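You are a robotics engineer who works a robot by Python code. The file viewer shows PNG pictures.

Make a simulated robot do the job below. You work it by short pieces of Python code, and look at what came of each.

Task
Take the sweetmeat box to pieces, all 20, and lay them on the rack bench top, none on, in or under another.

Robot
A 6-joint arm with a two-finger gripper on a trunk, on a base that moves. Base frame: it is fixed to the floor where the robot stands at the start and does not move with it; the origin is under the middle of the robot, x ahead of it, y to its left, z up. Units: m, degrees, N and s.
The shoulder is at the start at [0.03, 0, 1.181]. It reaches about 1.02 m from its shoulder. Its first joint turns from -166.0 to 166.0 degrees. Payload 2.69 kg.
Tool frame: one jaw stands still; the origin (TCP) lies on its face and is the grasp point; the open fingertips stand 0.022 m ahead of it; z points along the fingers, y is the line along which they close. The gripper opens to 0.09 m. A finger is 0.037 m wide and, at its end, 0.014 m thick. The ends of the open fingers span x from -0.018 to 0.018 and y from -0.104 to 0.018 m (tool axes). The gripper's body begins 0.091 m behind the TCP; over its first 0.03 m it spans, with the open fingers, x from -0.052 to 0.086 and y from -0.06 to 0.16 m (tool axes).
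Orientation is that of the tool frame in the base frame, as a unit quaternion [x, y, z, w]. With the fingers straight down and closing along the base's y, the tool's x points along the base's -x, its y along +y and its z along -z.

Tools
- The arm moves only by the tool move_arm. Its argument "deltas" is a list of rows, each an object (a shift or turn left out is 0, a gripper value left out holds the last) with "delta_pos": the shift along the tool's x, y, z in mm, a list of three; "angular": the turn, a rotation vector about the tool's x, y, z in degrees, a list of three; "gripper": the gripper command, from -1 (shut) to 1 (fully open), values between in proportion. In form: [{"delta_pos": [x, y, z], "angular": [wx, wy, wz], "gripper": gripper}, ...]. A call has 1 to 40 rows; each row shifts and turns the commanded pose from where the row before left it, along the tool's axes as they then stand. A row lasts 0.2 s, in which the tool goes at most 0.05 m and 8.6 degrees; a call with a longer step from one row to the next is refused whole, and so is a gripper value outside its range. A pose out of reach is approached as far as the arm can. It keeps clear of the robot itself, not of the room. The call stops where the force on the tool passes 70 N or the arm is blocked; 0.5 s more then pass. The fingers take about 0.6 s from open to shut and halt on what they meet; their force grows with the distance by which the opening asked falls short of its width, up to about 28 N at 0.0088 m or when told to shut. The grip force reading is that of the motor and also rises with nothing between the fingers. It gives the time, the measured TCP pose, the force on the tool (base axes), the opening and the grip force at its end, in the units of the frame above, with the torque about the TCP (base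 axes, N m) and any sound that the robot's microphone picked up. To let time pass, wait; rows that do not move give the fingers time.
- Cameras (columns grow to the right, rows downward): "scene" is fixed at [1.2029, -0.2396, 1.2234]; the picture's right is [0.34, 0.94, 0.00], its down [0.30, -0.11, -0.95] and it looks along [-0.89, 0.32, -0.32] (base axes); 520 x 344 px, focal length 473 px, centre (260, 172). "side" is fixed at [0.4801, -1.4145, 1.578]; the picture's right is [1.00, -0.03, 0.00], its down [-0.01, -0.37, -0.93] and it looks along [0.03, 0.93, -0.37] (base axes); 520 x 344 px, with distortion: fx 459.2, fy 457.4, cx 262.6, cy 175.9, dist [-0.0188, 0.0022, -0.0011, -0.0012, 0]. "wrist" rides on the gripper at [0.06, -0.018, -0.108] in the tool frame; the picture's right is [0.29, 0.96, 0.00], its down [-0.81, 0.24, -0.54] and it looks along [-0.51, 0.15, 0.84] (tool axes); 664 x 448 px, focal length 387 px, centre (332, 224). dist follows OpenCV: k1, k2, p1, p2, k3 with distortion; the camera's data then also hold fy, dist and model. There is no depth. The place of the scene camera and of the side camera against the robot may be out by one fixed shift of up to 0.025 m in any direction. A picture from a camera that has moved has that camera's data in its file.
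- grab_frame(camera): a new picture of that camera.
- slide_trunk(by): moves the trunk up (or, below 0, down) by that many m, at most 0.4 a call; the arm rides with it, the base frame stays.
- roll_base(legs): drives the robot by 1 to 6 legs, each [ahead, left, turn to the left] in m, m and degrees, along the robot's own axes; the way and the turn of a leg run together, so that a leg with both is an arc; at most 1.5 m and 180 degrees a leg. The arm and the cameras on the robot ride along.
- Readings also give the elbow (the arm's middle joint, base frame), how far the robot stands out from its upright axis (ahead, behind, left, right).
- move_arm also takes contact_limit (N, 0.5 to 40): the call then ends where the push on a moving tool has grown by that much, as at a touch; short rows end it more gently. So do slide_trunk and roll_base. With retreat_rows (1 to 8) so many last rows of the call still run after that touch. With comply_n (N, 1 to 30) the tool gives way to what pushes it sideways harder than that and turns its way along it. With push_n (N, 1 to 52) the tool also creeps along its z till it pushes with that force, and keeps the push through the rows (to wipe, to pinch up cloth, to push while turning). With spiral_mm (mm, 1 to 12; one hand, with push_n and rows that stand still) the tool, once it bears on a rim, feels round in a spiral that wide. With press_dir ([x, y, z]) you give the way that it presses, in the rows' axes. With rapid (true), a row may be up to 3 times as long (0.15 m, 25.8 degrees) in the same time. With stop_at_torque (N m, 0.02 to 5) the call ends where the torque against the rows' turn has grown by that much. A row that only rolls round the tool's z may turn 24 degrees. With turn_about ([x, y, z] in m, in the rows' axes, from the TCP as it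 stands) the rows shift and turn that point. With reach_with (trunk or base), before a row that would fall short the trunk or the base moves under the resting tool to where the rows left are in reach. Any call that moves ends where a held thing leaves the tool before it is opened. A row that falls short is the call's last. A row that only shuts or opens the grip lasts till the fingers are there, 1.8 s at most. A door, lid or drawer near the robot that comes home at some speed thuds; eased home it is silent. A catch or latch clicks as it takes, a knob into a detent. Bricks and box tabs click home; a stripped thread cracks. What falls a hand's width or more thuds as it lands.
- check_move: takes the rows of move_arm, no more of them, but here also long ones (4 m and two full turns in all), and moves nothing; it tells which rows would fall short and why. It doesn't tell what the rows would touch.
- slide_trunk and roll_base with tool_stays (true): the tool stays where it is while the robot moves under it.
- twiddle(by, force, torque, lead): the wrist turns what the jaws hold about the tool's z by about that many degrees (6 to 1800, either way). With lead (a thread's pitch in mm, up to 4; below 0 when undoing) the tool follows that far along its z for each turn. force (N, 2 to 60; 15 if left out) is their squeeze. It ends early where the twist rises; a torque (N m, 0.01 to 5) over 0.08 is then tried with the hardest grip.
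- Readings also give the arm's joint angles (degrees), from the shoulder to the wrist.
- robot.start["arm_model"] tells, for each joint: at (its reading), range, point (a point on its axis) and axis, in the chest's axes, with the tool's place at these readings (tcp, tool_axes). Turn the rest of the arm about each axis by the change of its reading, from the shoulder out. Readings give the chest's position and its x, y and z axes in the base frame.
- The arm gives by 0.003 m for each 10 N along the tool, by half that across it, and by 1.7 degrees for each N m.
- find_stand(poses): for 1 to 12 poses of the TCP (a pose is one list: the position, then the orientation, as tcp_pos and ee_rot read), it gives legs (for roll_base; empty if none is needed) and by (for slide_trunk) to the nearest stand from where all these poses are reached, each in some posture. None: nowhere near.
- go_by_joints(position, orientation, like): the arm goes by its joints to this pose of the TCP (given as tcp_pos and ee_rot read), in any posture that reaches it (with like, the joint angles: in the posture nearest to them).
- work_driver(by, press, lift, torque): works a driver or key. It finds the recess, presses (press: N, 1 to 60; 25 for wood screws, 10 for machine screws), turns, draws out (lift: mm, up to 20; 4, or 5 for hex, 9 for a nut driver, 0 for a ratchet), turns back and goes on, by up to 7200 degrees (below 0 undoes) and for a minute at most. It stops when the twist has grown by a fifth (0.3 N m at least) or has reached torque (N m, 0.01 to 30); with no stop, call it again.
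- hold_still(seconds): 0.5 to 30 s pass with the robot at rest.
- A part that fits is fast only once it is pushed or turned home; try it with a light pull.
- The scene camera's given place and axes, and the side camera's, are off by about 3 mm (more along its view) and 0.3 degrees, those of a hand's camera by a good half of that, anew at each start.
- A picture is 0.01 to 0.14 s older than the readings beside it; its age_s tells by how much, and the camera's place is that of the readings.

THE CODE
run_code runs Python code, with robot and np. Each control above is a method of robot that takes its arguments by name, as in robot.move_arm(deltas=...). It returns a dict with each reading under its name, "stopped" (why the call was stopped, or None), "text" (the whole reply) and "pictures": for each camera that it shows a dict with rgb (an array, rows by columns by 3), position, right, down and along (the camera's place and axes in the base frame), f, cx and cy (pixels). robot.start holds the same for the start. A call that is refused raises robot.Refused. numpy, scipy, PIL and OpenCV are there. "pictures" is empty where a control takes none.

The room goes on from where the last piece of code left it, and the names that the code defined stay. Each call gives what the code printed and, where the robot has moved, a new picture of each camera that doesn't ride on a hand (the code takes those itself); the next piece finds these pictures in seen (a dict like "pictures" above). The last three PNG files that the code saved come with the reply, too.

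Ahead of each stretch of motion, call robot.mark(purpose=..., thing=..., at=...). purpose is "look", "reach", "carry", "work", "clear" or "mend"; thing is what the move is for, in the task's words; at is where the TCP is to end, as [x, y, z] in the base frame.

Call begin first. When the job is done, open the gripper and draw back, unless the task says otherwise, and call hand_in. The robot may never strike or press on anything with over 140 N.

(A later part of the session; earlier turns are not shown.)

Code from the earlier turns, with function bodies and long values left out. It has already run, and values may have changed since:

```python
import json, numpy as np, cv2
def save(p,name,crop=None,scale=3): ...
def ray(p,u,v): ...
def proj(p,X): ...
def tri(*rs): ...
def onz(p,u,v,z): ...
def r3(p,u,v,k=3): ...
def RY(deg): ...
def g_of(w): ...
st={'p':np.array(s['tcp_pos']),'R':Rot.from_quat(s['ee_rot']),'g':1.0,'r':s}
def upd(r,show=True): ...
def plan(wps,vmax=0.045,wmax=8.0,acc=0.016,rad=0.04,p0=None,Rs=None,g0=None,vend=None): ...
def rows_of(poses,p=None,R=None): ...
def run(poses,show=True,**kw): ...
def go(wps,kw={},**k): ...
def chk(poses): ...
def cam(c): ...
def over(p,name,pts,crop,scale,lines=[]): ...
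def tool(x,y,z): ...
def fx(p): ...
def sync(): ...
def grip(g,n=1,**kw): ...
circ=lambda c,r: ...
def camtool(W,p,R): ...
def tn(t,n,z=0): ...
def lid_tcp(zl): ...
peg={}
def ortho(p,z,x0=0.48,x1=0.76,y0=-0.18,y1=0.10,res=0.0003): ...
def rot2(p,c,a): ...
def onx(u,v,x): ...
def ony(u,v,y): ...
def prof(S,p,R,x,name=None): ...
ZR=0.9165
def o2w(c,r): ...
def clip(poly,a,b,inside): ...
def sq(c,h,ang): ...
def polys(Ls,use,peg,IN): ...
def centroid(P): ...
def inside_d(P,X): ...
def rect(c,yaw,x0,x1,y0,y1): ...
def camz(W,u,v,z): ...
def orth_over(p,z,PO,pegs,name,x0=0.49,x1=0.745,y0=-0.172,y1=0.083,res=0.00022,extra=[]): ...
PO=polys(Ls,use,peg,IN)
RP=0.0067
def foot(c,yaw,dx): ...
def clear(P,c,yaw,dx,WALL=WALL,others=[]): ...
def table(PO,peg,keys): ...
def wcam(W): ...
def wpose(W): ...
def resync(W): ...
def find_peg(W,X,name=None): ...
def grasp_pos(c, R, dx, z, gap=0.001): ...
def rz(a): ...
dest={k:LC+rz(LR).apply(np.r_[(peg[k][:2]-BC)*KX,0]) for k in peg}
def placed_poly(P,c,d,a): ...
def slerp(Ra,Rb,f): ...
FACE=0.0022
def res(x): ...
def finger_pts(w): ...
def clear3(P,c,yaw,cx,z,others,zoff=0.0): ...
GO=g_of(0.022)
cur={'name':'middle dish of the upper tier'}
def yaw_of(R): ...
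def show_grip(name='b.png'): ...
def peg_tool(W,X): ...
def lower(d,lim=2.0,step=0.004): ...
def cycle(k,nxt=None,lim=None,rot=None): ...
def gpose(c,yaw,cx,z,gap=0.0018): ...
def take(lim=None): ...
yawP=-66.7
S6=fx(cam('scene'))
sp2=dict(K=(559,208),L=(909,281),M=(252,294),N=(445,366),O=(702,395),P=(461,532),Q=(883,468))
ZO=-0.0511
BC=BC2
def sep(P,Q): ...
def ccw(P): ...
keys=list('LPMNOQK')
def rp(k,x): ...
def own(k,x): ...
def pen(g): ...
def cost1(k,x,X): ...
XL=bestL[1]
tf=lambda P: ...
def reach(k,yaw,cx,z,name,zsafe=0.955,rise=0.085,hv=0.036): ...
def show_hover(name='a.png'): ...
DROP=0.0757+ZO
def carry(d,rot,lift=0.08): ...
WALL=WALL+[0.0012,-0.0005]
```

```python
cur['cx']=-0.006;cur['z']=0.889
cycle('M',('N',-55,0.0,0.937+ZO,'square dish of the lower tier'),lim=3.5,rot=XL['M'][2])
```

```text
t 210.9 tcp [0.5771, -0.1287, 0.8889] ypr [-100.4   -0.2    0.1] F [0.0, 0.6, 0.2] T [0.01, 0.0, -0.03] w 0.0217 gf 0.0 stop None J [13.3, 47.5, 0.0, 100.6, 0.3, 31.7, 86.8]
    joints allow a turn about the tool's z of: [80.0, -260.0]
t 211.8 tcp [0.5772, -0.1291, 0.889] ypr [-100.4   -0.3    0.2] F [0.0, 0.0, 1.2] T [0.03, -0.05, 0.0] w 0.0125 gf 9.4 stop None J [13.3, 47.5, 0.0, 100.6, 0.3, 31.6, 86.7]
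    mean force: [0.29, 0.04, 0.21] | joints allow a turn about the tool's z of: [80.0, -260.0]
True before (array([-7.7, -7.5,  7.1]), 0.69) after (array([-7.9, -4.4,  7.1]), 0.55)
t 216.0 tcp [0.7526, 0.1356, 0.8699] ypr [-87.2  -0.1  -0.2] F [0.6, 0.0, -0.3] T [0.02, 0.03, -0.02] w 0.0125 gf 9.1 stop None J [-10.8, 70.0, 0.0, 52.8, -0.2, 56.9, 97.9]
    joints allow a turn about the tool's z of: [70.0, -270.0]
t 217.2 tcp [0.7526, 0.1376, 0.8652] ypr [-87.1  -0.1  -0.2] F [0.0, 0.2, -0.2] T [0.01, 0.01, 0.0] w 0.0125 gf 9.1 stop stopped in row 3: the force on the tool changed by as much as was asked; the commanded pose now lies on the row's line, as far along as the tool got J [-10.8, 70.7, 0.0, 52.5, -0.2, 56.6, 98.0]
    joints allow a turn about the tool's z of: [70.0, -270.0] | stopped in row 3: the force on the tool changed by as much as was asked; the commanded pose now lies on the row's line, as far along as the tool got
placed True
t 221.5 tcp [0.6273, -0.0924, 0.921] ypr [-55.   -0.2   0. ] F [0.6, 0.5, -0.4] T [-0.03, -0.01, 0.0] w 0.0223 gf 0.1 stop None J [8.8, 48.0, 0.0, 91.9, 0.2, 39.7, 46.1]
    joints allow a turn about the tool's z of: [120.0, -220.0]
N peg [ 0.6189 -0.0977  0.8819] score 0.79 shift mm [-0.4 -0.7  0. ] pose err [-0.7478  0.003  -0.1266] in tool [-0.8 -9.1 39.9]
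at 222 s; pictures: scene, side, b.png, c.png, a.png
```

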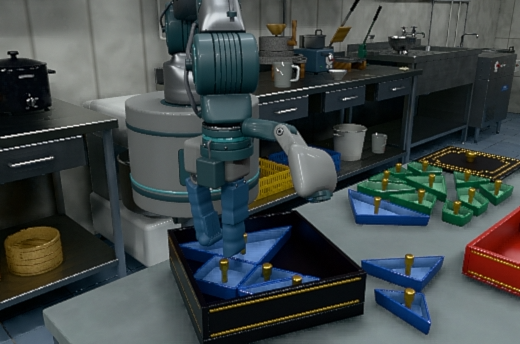

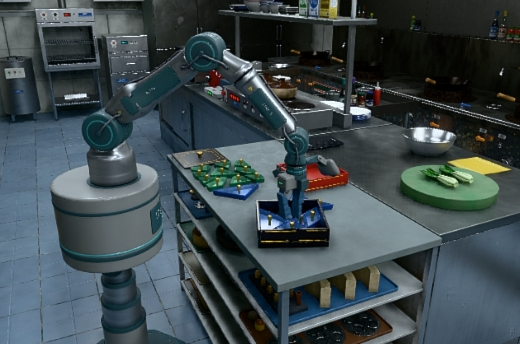

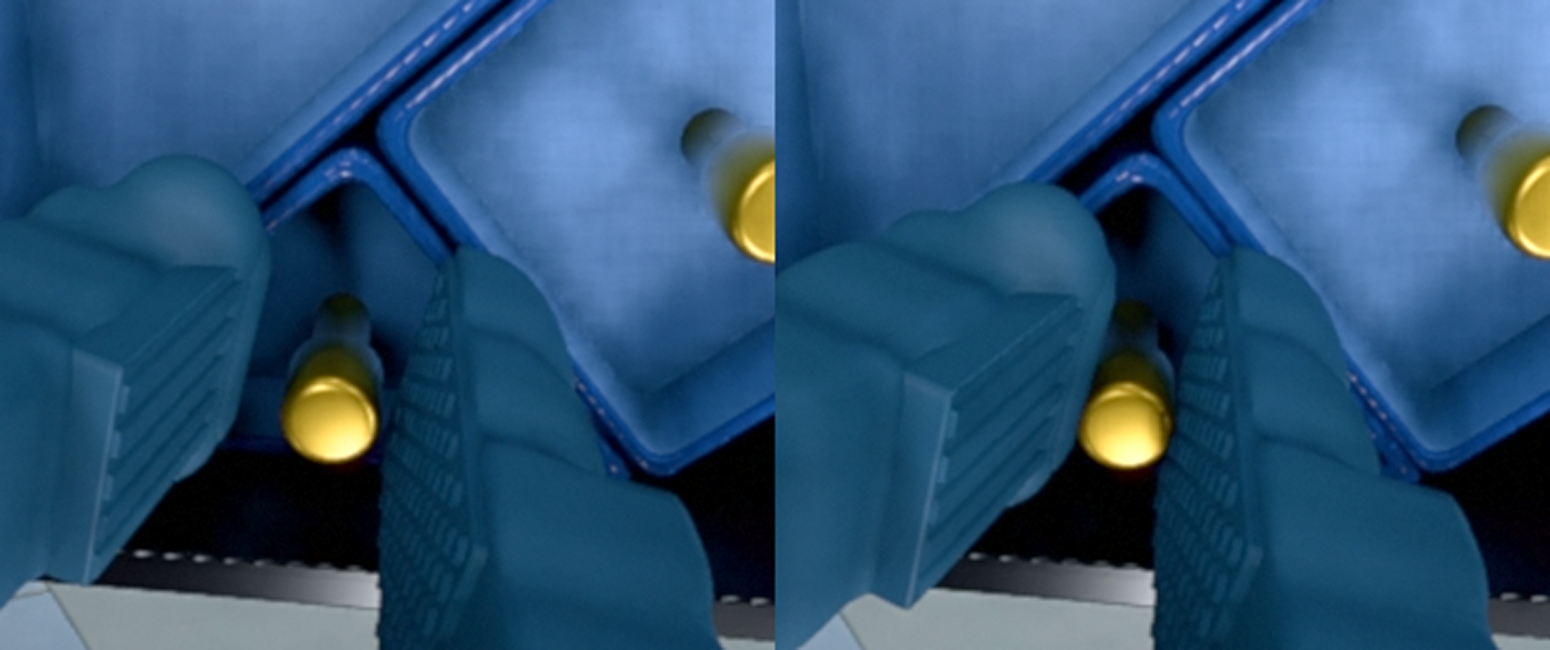

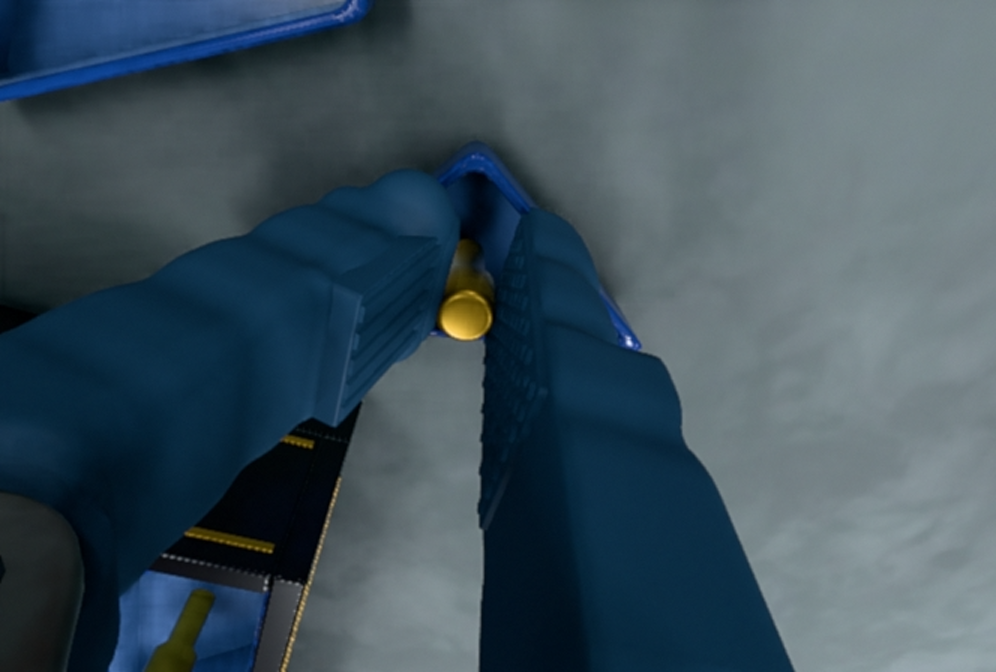

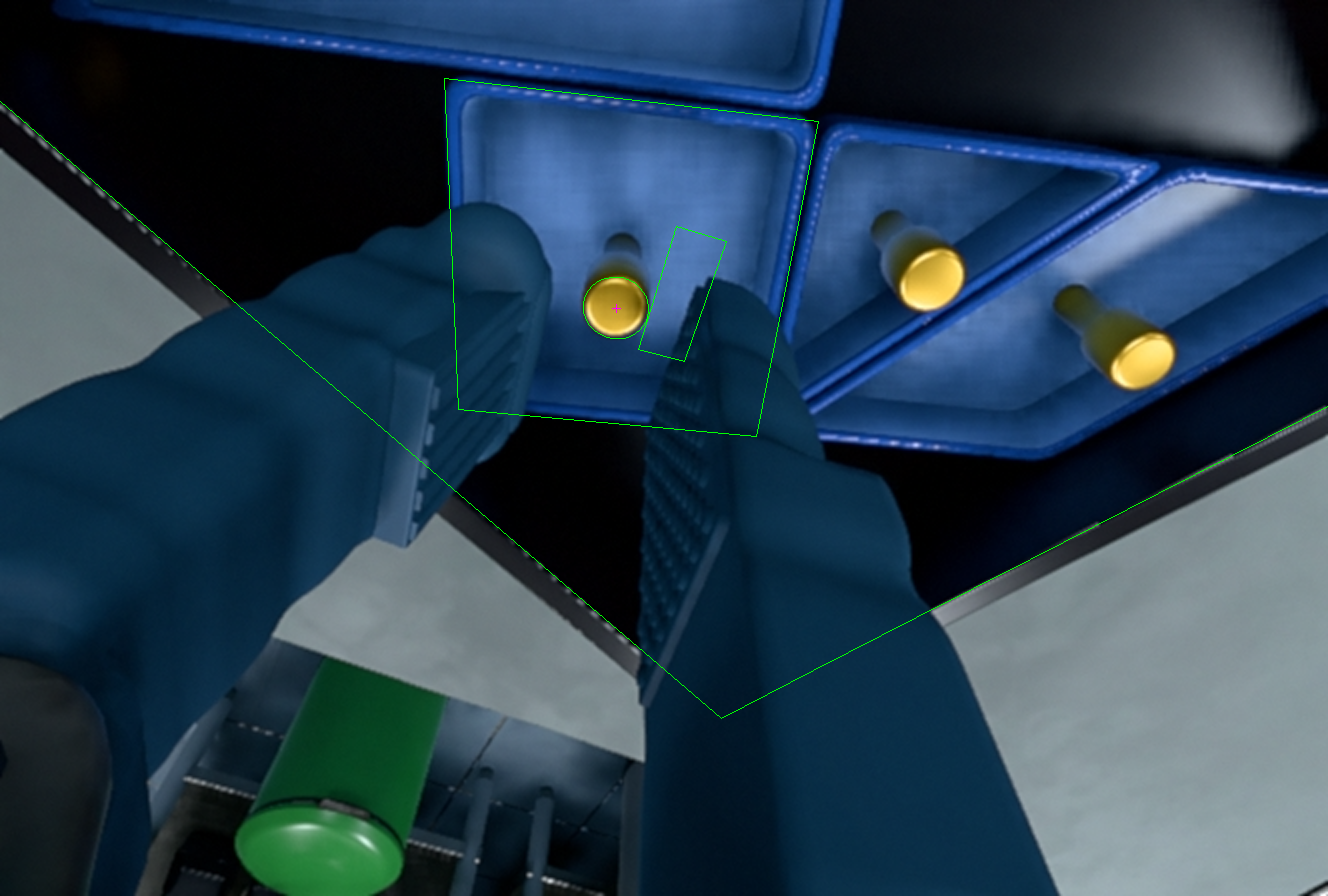

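```python
cycle('N',('Q',-10,-0.002,0.9375+ZO,'parallelogram dish of the lower tier'),rot=XL['N'][2])
```

```text
t 223.0 tcp [0.6258, -0.0951, 0.8854] ypr [-55.   -0.2   0. ] F [-0.6, -1.4, -0.4] T [-0.02, 0.01, 0.01] w 0.0223 gf 0.0 stop None J [9.1, 51.4, 0.0, 91.8, 0.2, 36.5, 45.7]
    joints allow a turn about the tool's z of: [120.0, -220.0]
t 223.5 tcp [0.626, -0.0953, 0.8851] ypr [-55.   -0.2   0. ] F [0.0, 0.0, -0.4] T [-0.01, -0.06, -0.02] w 0.0126 gf 10.8 stop None J [9.2, 51.5, 0.0, 91.8, 0.3, 36.4, 45.6]
    mean force: [0.43, 0.25, 0.19] | joints allow a turn about the tool's z of: [120.0, -220.0]
True before (array([ 0.9, -5. ,  4. ]), 0.56) after (array([ 0.7, -4.4,  4. ]), 0.55)
t 227.1 tcp [0.5591, 0.1553, 0.8672] ypr [-32.6   0.   -0.1] F [0.6, -0.8, -0.3] T [0.02, -0.02, -0.01] w 0.0126 gf 10.6 stop None J [-16.5, 49.1, 0.0, 101.8, -0.2, 29.0, 49.2]
    joints allow a turn about the tool's z of: [120.0, -220.0]
t 228.3 tcp [0.5587, 0.1567, 0.863] ypr [-32.6   0.2  -0.2] F [0.1, -0.1, -0.8] T [-0.01, -0.03, -0.02] w 0.0126 gf 10.8 stop stopped in row 4: the force on the tool changed by as much as was asked; the commanded pose now lies on the row's line, as far along as the tool got J [-16.5, 49.7, 0.0, 101.9, -0.2, 28.3, 49.2]
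    joints allow a turn about the tool's z of: [120.0, -220.0] | stopped in row 4: the force on the tool changed by as much as was asked; the commanded pose now lies on the row's line, as far along as the tool got
placed True
t 232.8 tcp [0.6978, -0.0095, 0.9236] ypr [-10.1   0.1   0. ] F [0.3, -0.1, 0.0] T [0.01, 0.05, -0.02] w 0.0216 gf 0.1 stop None J [0.9, 55.2, 0.0, 76.1, 0.1, 48.6, 9.2]
    joints allow a turn about the tool's z of: [160.0, -180.0]
Q peg [ 0.6978 -0.0169  0.8819] score 0.78 shift mm [0.9 0.6 0. ] pose err [ 1.0796 -2.1445  0.9585] in tool [-1.3 -6.3 41.5]
at 233 s; pictures: scene, side, b.png, c.png, a.png
```

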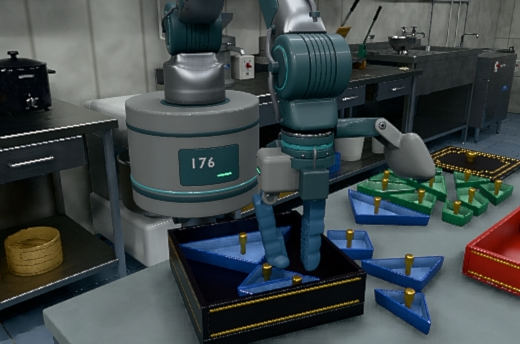

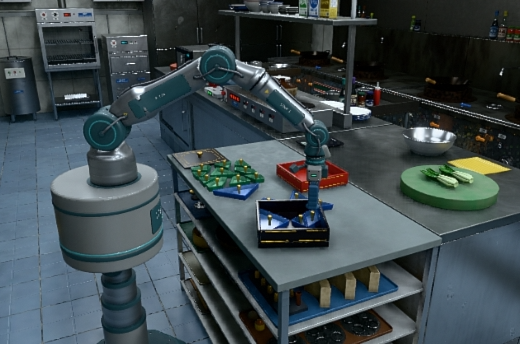

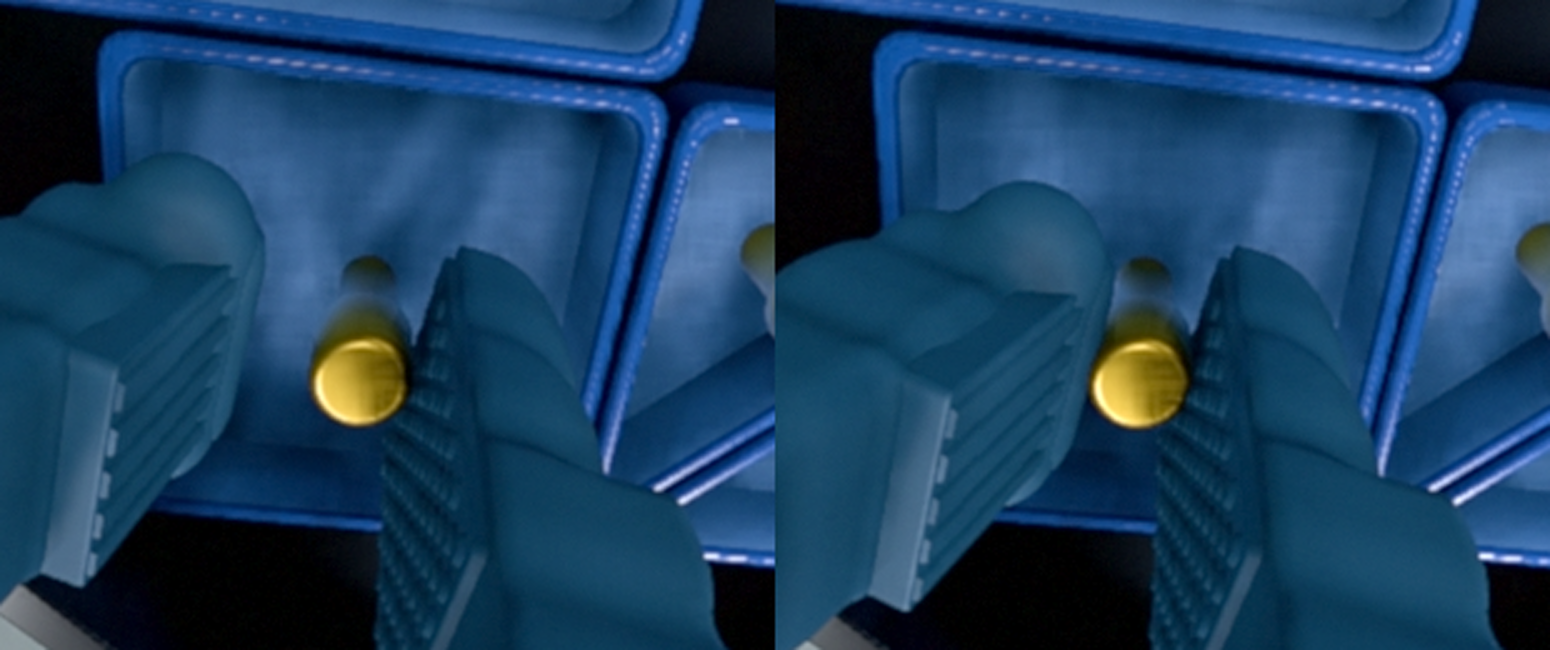

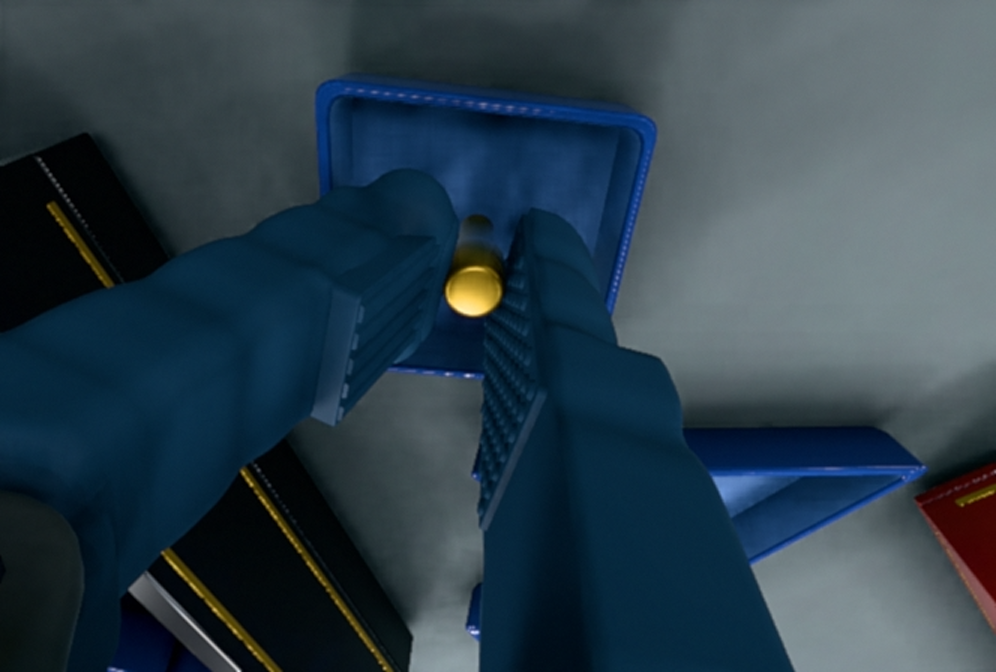

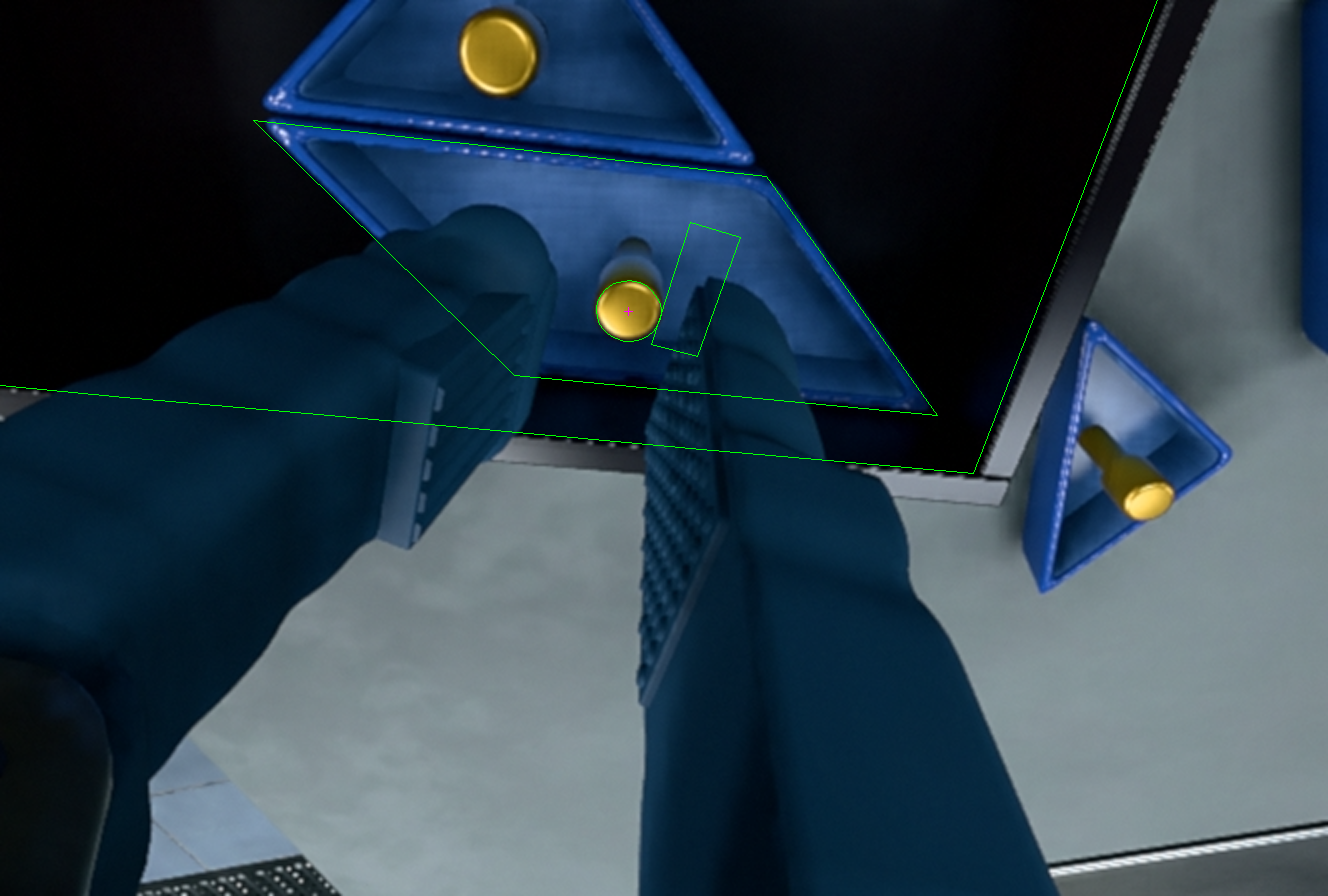

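```python
YO,sc=find_peg(cur['W'],peg['O']);print('O',YO,sc,peg['O'])
if sc>0.4: PO['O']=PO['O']+(YO-peg['O'])[:2];peg['O']=YO
cycle('Q',('O',25,0.001,0.889,'small middle triangular dish of the lower tier'),rot=XL['Q'][2])
```

```text
O [ 0.6533 -0.0441  0.8819] 0.7883887887001038 [ 0.6536 -0.0442  0.8819]
t 234.3 tcp [0.6967, -0.0109, 0.8868] ypr [-10.1   0.1   0. ] F [-0.2, -0.1, 0.3] T [-0.03, 0.0, -0.02] w 0.0216 gf 0.1 stop None J [0.9, 58.5, 0.0, 75.6, 0.1, 45.8, 9.2]
    joints allow a turn about the tool's z of: [160.0, -180.0]
t 234.8 tcp [0.6969, -0.0104, 0.8865] ypr [-10.1   0.1   0.1] F [-0.6, -0.6, 1.2] T [0.1, -0.06, -0.03] w 0.0128 gf 10.3 stop None J [0.9, 58.6, 0.0, 75.4, 0.2, 45.9, 9.2]
    mean force: [-0.19, -0.21, 0.27] | joints allow a turn about the tool's z of: [160.0, -180.0]
True before (array([-1.7, -6.4,  4.5]), 0.66) after (array([-2.1, -4.7,  4.5]), 0.59)
t 239.3 tcp [0.6028, 0.3325, 0.8667] ypr [10.2 -0.1  0. ] F [-0.3, 0.2, -1.3] T [0.0, 0.01, 0.0] w 0.0124 gf 9.8 stop None J [-30.2, 59.7, 0.0, 76.7, 0.0, 43.4, 20.0]
    joints allow a turn about the tool's z of: [150.0, -190.0]
t 240.5 tcp [0.6006, 0.3335, 0.8627] ypr [10.2 -0.1  0. ] F [-0.3, -0.1, -0.2] T [0.0, 0.03, 0.0] w 0.0124 gf 10.0 stop stopped in row 3: the force on the tool changed by as much as was asked; the commanded pose now lies on the row's line, as far along as the tool got J [-30.3, 60.1, 0.0, 76.6, -0.1, 43.0, 20.1]
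    joints allow a turn about the tool's z of: [150.0, -190.0] | stopped in row 3: the force on the tool changed by as much as was asked; the commanded pose now lies on the row's line, as far along as the tool got
placed True
t 245.0 tcp [0.65, -0.0347, 0.9239] ypr [24.8 -0.  -0.2] F [0.7, 0.2, -0.1] T [-0.02, 0.01, 0.01] w 0.0216 gf 0.0 stop None J [3.1, 49.4, 0.0, 88.1, -0.4, 42.1, -27.7]
    joints allow a turn about the tool's z of: [200.0, -140.0]
O peg [ 0.6526 -0.0433  0.8819] score 0.72 shift mm [-0.7  0.8  0. ] pose err [-0.7317  0.9338 -0.4321] in tool [ 1.  -9.1 42.7]
at 245 s; pictures: scene, side, b.png, c.png, a.png
```

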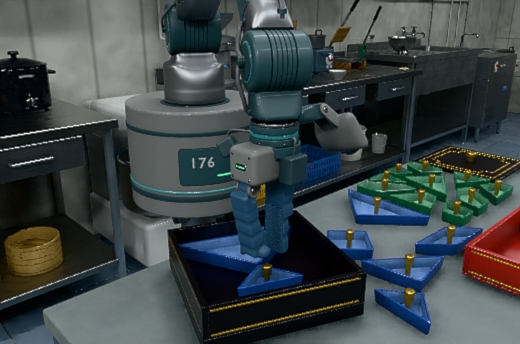

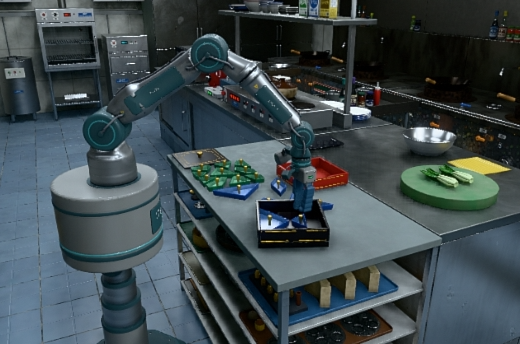

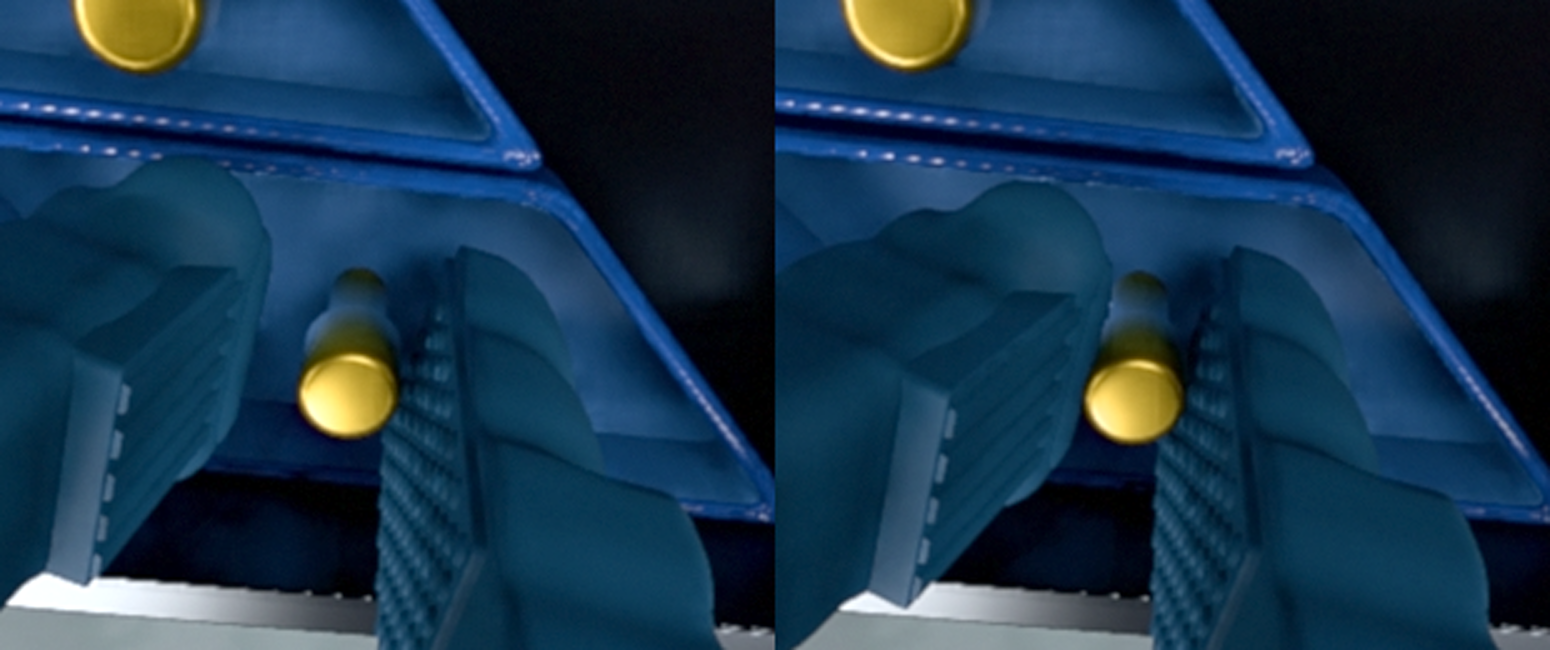

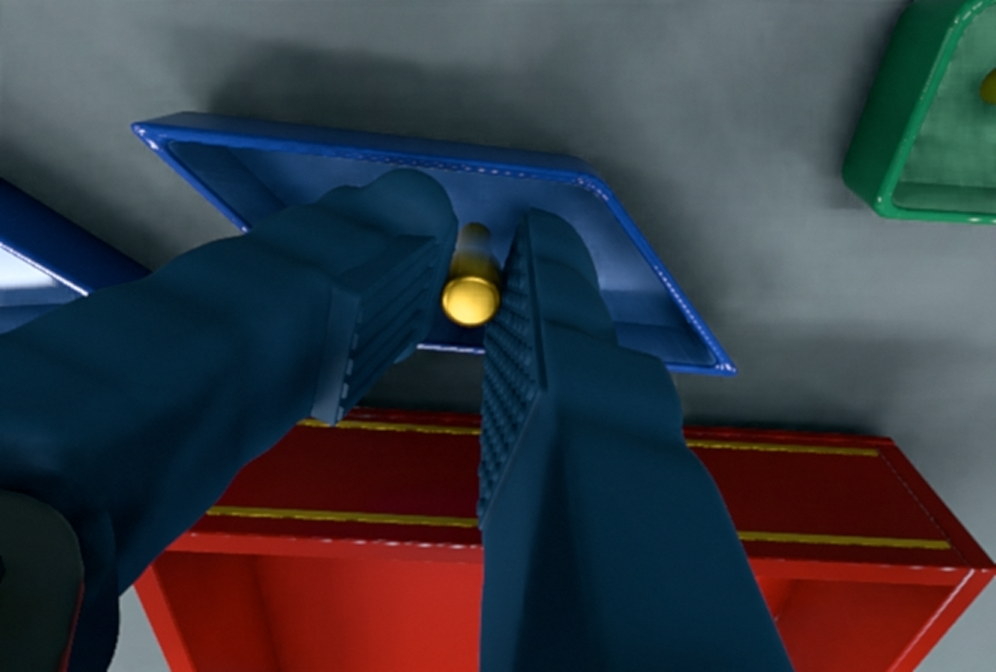

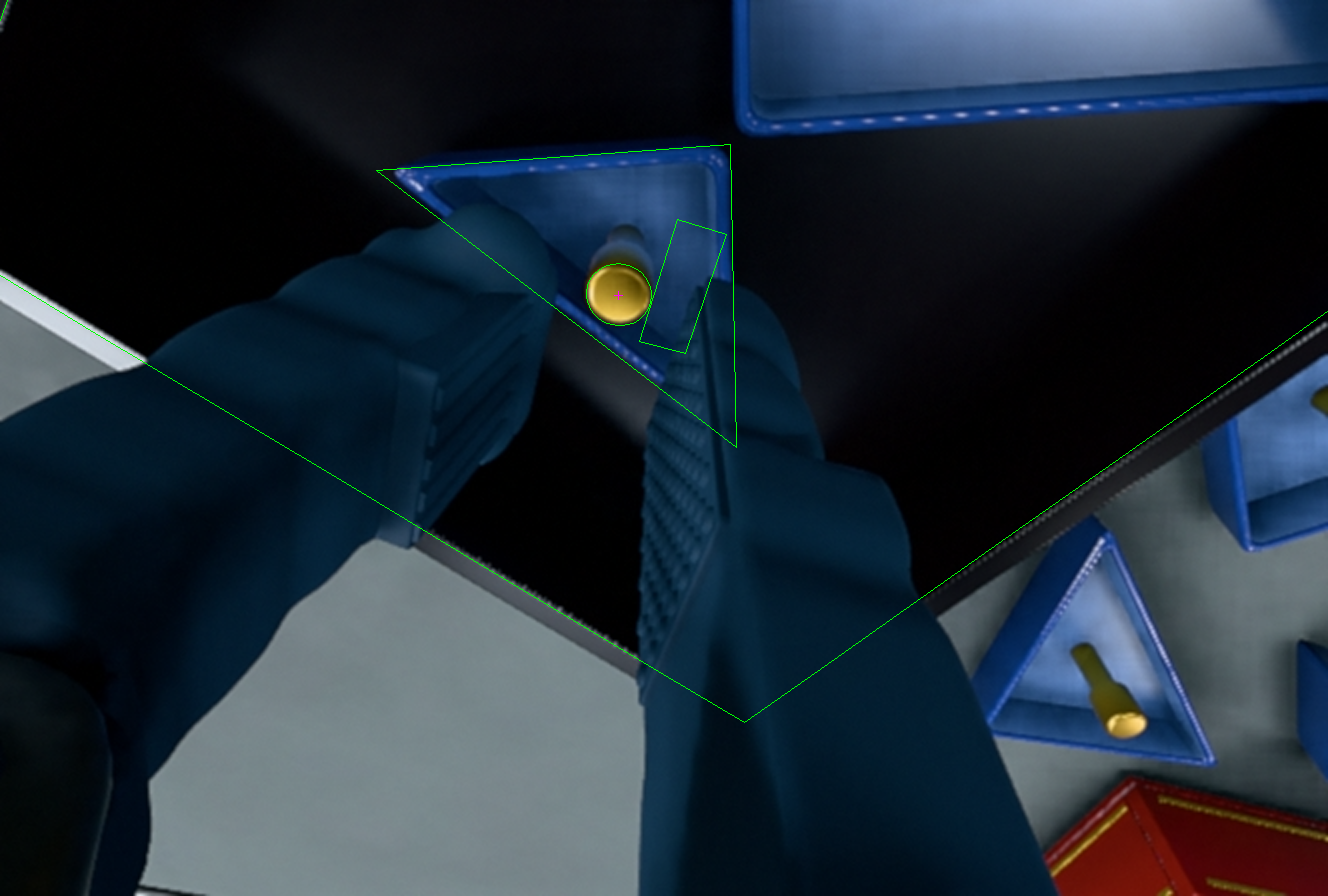

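```python
cycle('O',('K',15,0.001,0.936+ZO,'last big triangular dish of the lower tier'),lim=3.5,rot=XL['O'][2])
```

```text
t 247.0 tcp [0.6511, -0.0375, 0.8889] ypr [24.8 -0.  -0.2] F [2.1, -0.7, 0.4] T [0.01, 0.0, 0.01] w 0.0216 gf 0.0 stop None J [3.4, 53.1, 0.0, 87.3, -0.4, 39.3, -28.0]
    joints allow a turn about the tool's z of: [200.0, -140.0]
t 248.3 tcp [0.6499, -0.0377, 0.8896] ypr [25.  -0.1 -0.1] F [-0.2, -0.9, 0.8] T [0.03, -0.02, -0.01] w 0.0126 gf 9.6 stop None J [3.4, 53.1, 0.0, 87.3, -0.1, 39.3, -28.2]
    mean force: [-0.12, 0.13, 0.48] | joints allow a turn about the tool's z of: [200.0, -140.0]
True before (array([ 0.8, -5.5,  7.1]), 0.58) after (array([ 0.8, -4.5,  7.1]), 0.44)
t 252.0 tcp [0.548, 0.2663, 0.8744] ypr [44.5  0.1 -0. ] F [0.2, -0.7, 0.0] T [0.02, 0.0, -0.03] w 0.0118 gf 9.9 stop None J [-27.2, 51.1, 0.0, 95.6, -0.1, 33.2, -17.3]
    joints allow a turn about the tool's z of: [190.0, -150.0]
t 253.3 tcp [0.5494, 0.2675, 0.8645] ypr [44.5  0.1 -0. ] F [0.5, 0.4, -0.8] T [-0.01, -0.01, 0.01] w 0.0118 gf 9.2 stop stopped in row 4: the force on the tool changed by as much as was asked; the commanded pose now lies on the row's line, as far along as the tool got J [-27.2, 52.0, 0.0, 95.4, 0.0, 32.5, -17.3]
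    joints allow a turn about the tool's z of: [190.0, -150.0] | stopped in row 4: the force on the tool changed by as much as was asked; the commanded pose now lies on the row's line, as far along as the tool got
placed True
t 258.4 tcp [0.5476, -0.0391, 0.9204] ypr [14.9  0.1 -0.2] F [0.6, -0.2, -0.3] T [0.01, 0.0, 0.0] w 0.022 gf 0.0 stop None J [4.2, 40.3, 0.0, 109.5, -0.2, 30.0, -18.9]
    joints allow a turn about the tool's z of: [190.0, -150.0]
K peg [ 0.5476 -0.0449  0.8819] score 0.62 shift mm [-1.3  0.6  0. ] pose err [-0.6587 -2.2838 -0.3147] in tool [ 0.9 -6.  38.7]
at 258 s; pictures: scene, side, b.png, c.png, a.png
```

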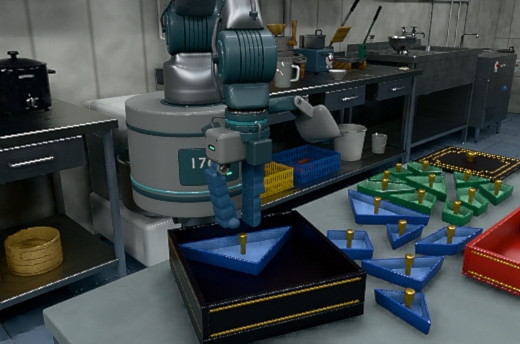

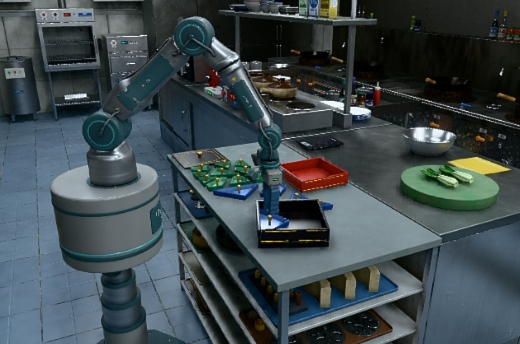

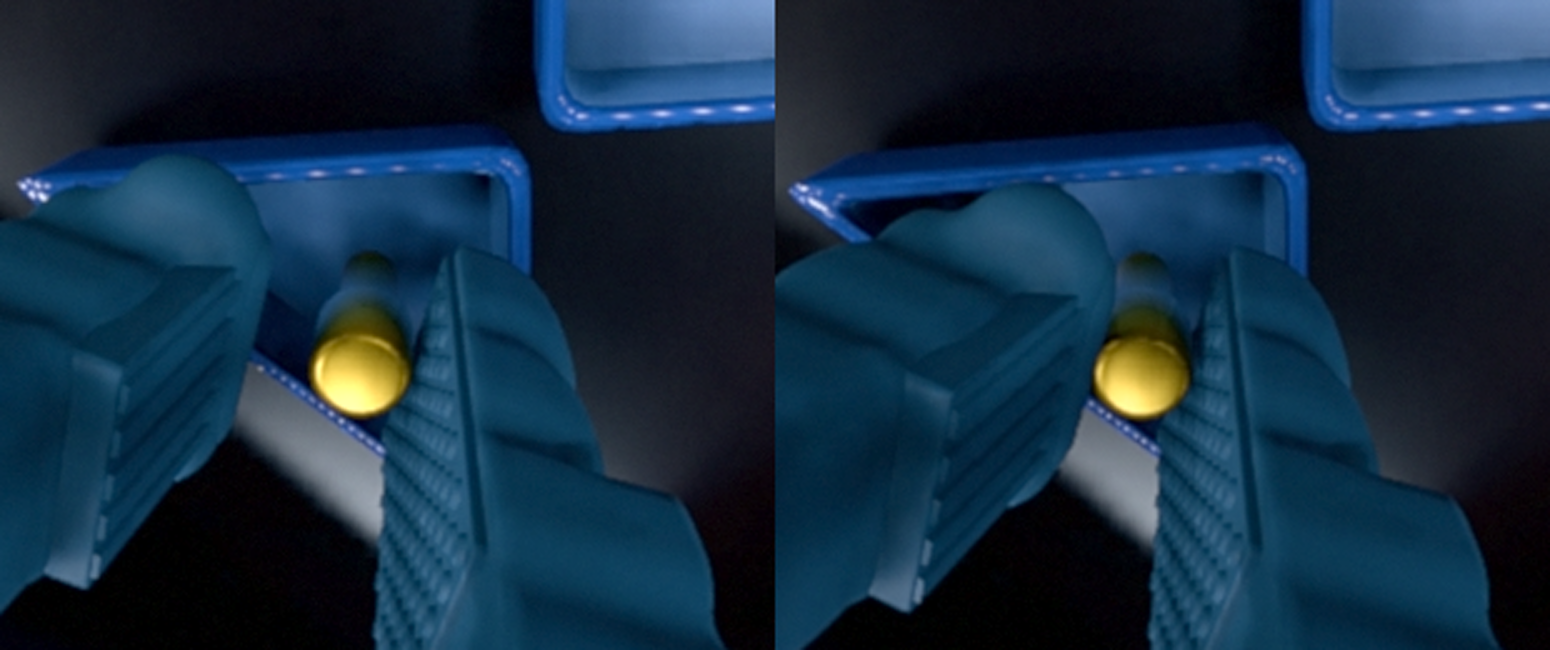

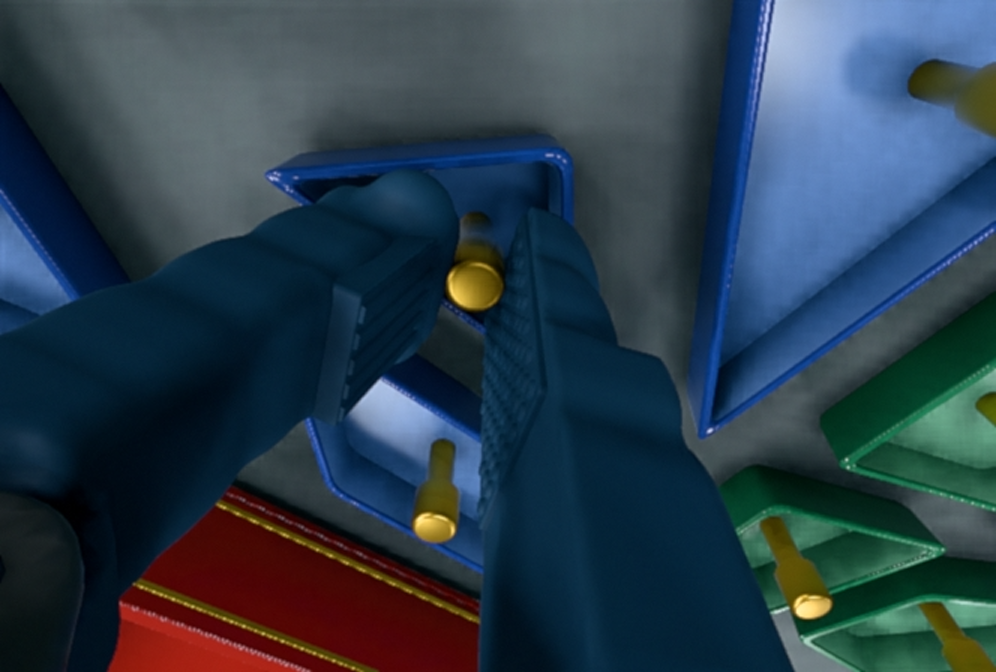

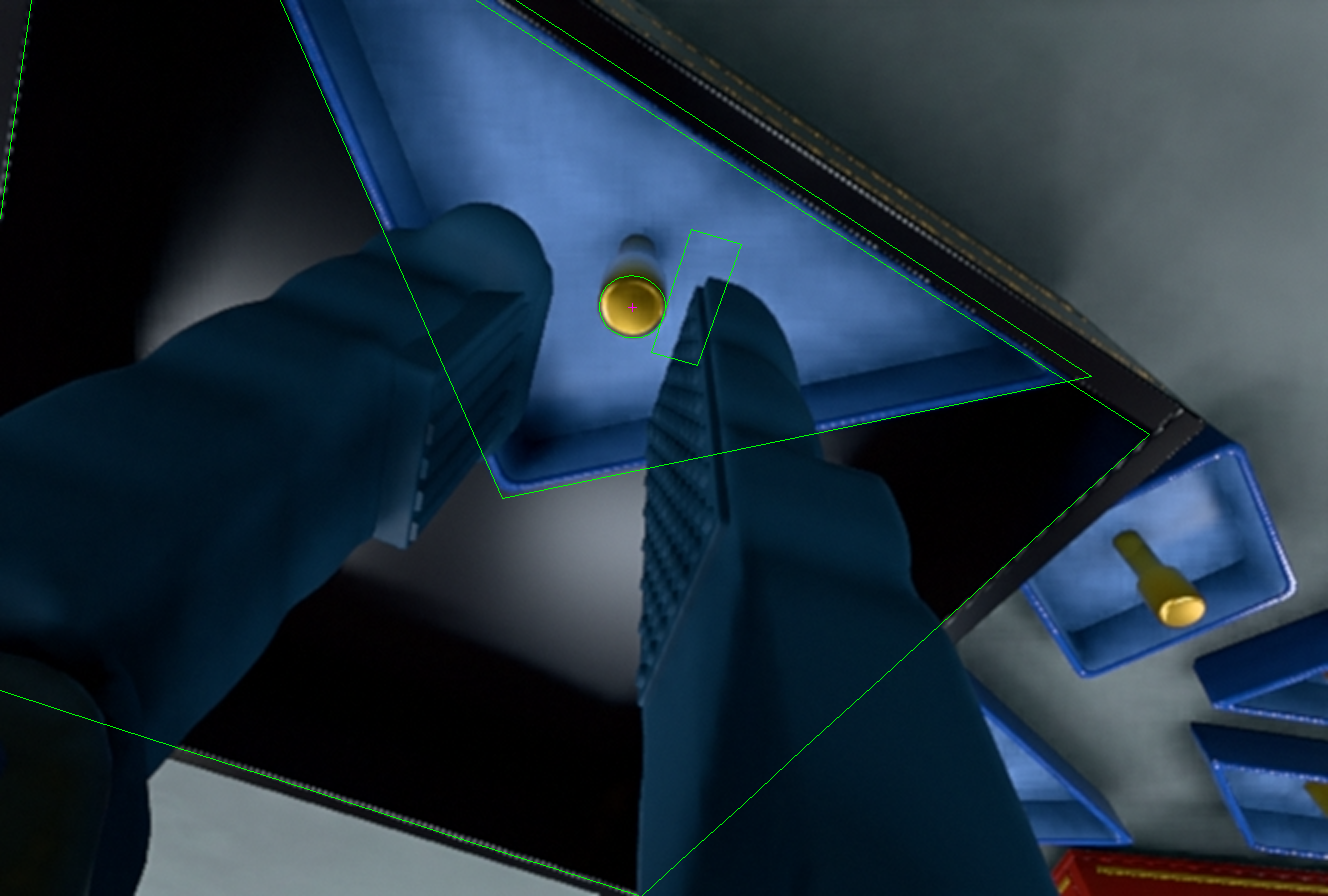

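```python
ok=cycle('K',None,rot=XL['K'][2])
```

```text
t 259.8 tcp [0.5465, -0.0383, 0.8856] ypr [14.9  0.1 -0.1] F [-1.1, -0.1, -0.4] T [-0.01, -0.04, -0.01] w 0.022 gf 0.1 stop None J [4.2, 44.3, 0.0, 109.2, -0.2, 26.4, -18.9]
    joints allow a turn about the tool's z of: [190.0, -150.0]
t 260.3 tcp [0.5466, -0.0381, 0.8855] ypr [14.8  0.2  0.1] F [-0.4, -0.1, 0.8] T [0.11, 0.07, -0.01] w 0.013 gf 12.4 stop None J [4.2, 44.4, 0.0, 109.1, 0.1, 26.5, -19.2]
    mean force: [-0.24, -0.3, 0.01] | joints allow a turn about the tool's z of: [190.0, -150.0]
True before (array([ 0. , -6.8,  3. ]), 0.57) after (array([-0., -5.,  3.]), 0.46)
t 264.3 tcp [0.4221, 0.1468, 0.8685] ypr [36.4  0.   0.1] F [-0.5, 0.1, -1.0] T [0.02, 0.02, -0.01] w 0.0127 gf 11.1 stop None J [-20.5, 40.4, 0.0, 126.7, 0.6, 12.7, -16.4]
    joints allow a turn about the tool's z of: [190.0, -160.0]
t 265.6 tcp [0.4228, 0.1467, 0.8619] ypr [36.4  0.1  0.2] F [-1.0, -0.2, 0.4] T [0.03, 0.09, 0.01] w 0.0125 gf 11.9 stop stopped in row 4: the force on the tool changed by as much as was asked; the commanded pose now lies on the row's line, as far along as the tool got J [-20.5, 41.5, 0.0, 126.3, 1.1, 12.0, -16.8]
    joints allow a turn about the tool's z of: [190.0, -160.0] | stopped in row 4: the force on the tool changed by as much as was asked; the commanded pose now lies on the row's line, as far along as the tool got
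placed True
at 266 s; pictures: scene, side, b.png, c.png
```

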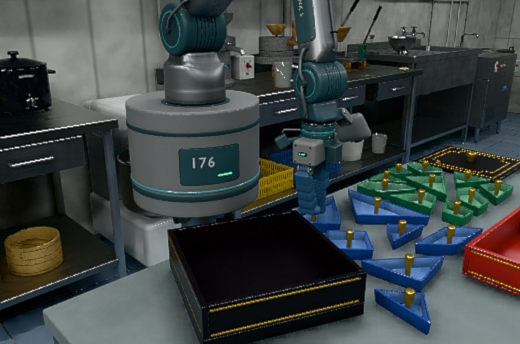

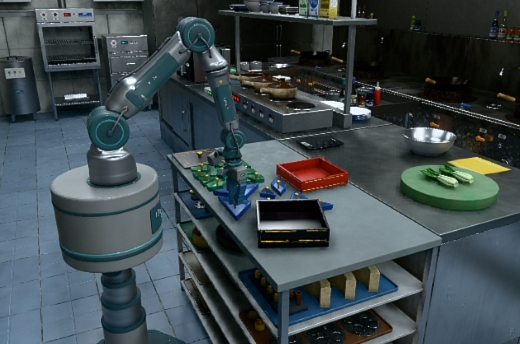

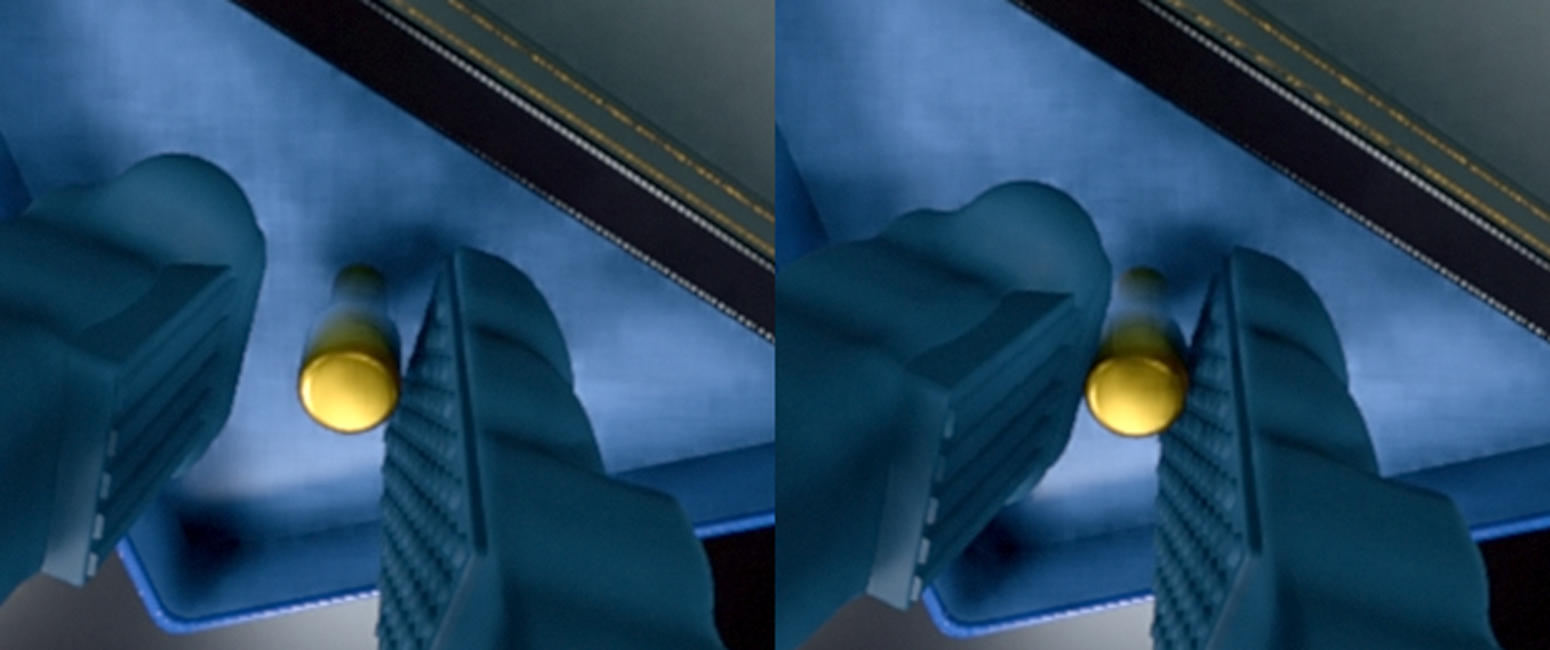

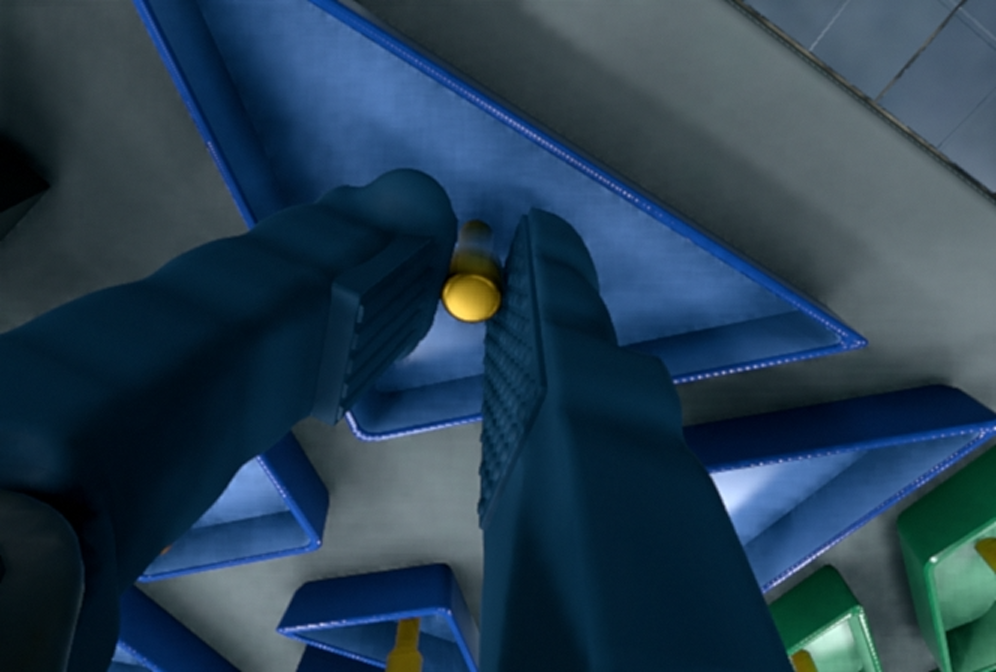

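```python
p0=st['p'].copy();aw=st['R'].apply([0,0.0025,0]);endp=np.array([0.39,0.16,1.17])
robot.mark(purpose='clear',thing=cur['name'],at=endp.tolist())
grip(GO,show=False)
ps=plan([(p0+aw+[0,0,0.01],None,None),(p0+aw+[0,0,0.08],None,GO),(endp,None,1.0)],rad=0.035,acc=0.013)
print(chk(ps));run(ps)
WF=cam('wrist');save(WF,'a.png',None,2)
save(cam('side'),'b.png',(150,120,400,270),6)
save(cam('scene'),'c.png',(150,130,520,344),4)
```

```text
every row is in reach
t 268.8 tcp [0.388, 0.1611, 1.1691] ypr [36.4 -0.1  0.1] F [0.0, 0.0, 0.3] T [0.04, 0.01, -0.01] w 0.09 gf 0.2 stop None J [-24.1, 2.6, 0.0, 121.5, 0.2, 55.7, -12.3]
    joints allow a turn about the tool's z of: [180.0, -160.0]
at 269 s; pictures: scene, side, a.png, b.png, c.png
```

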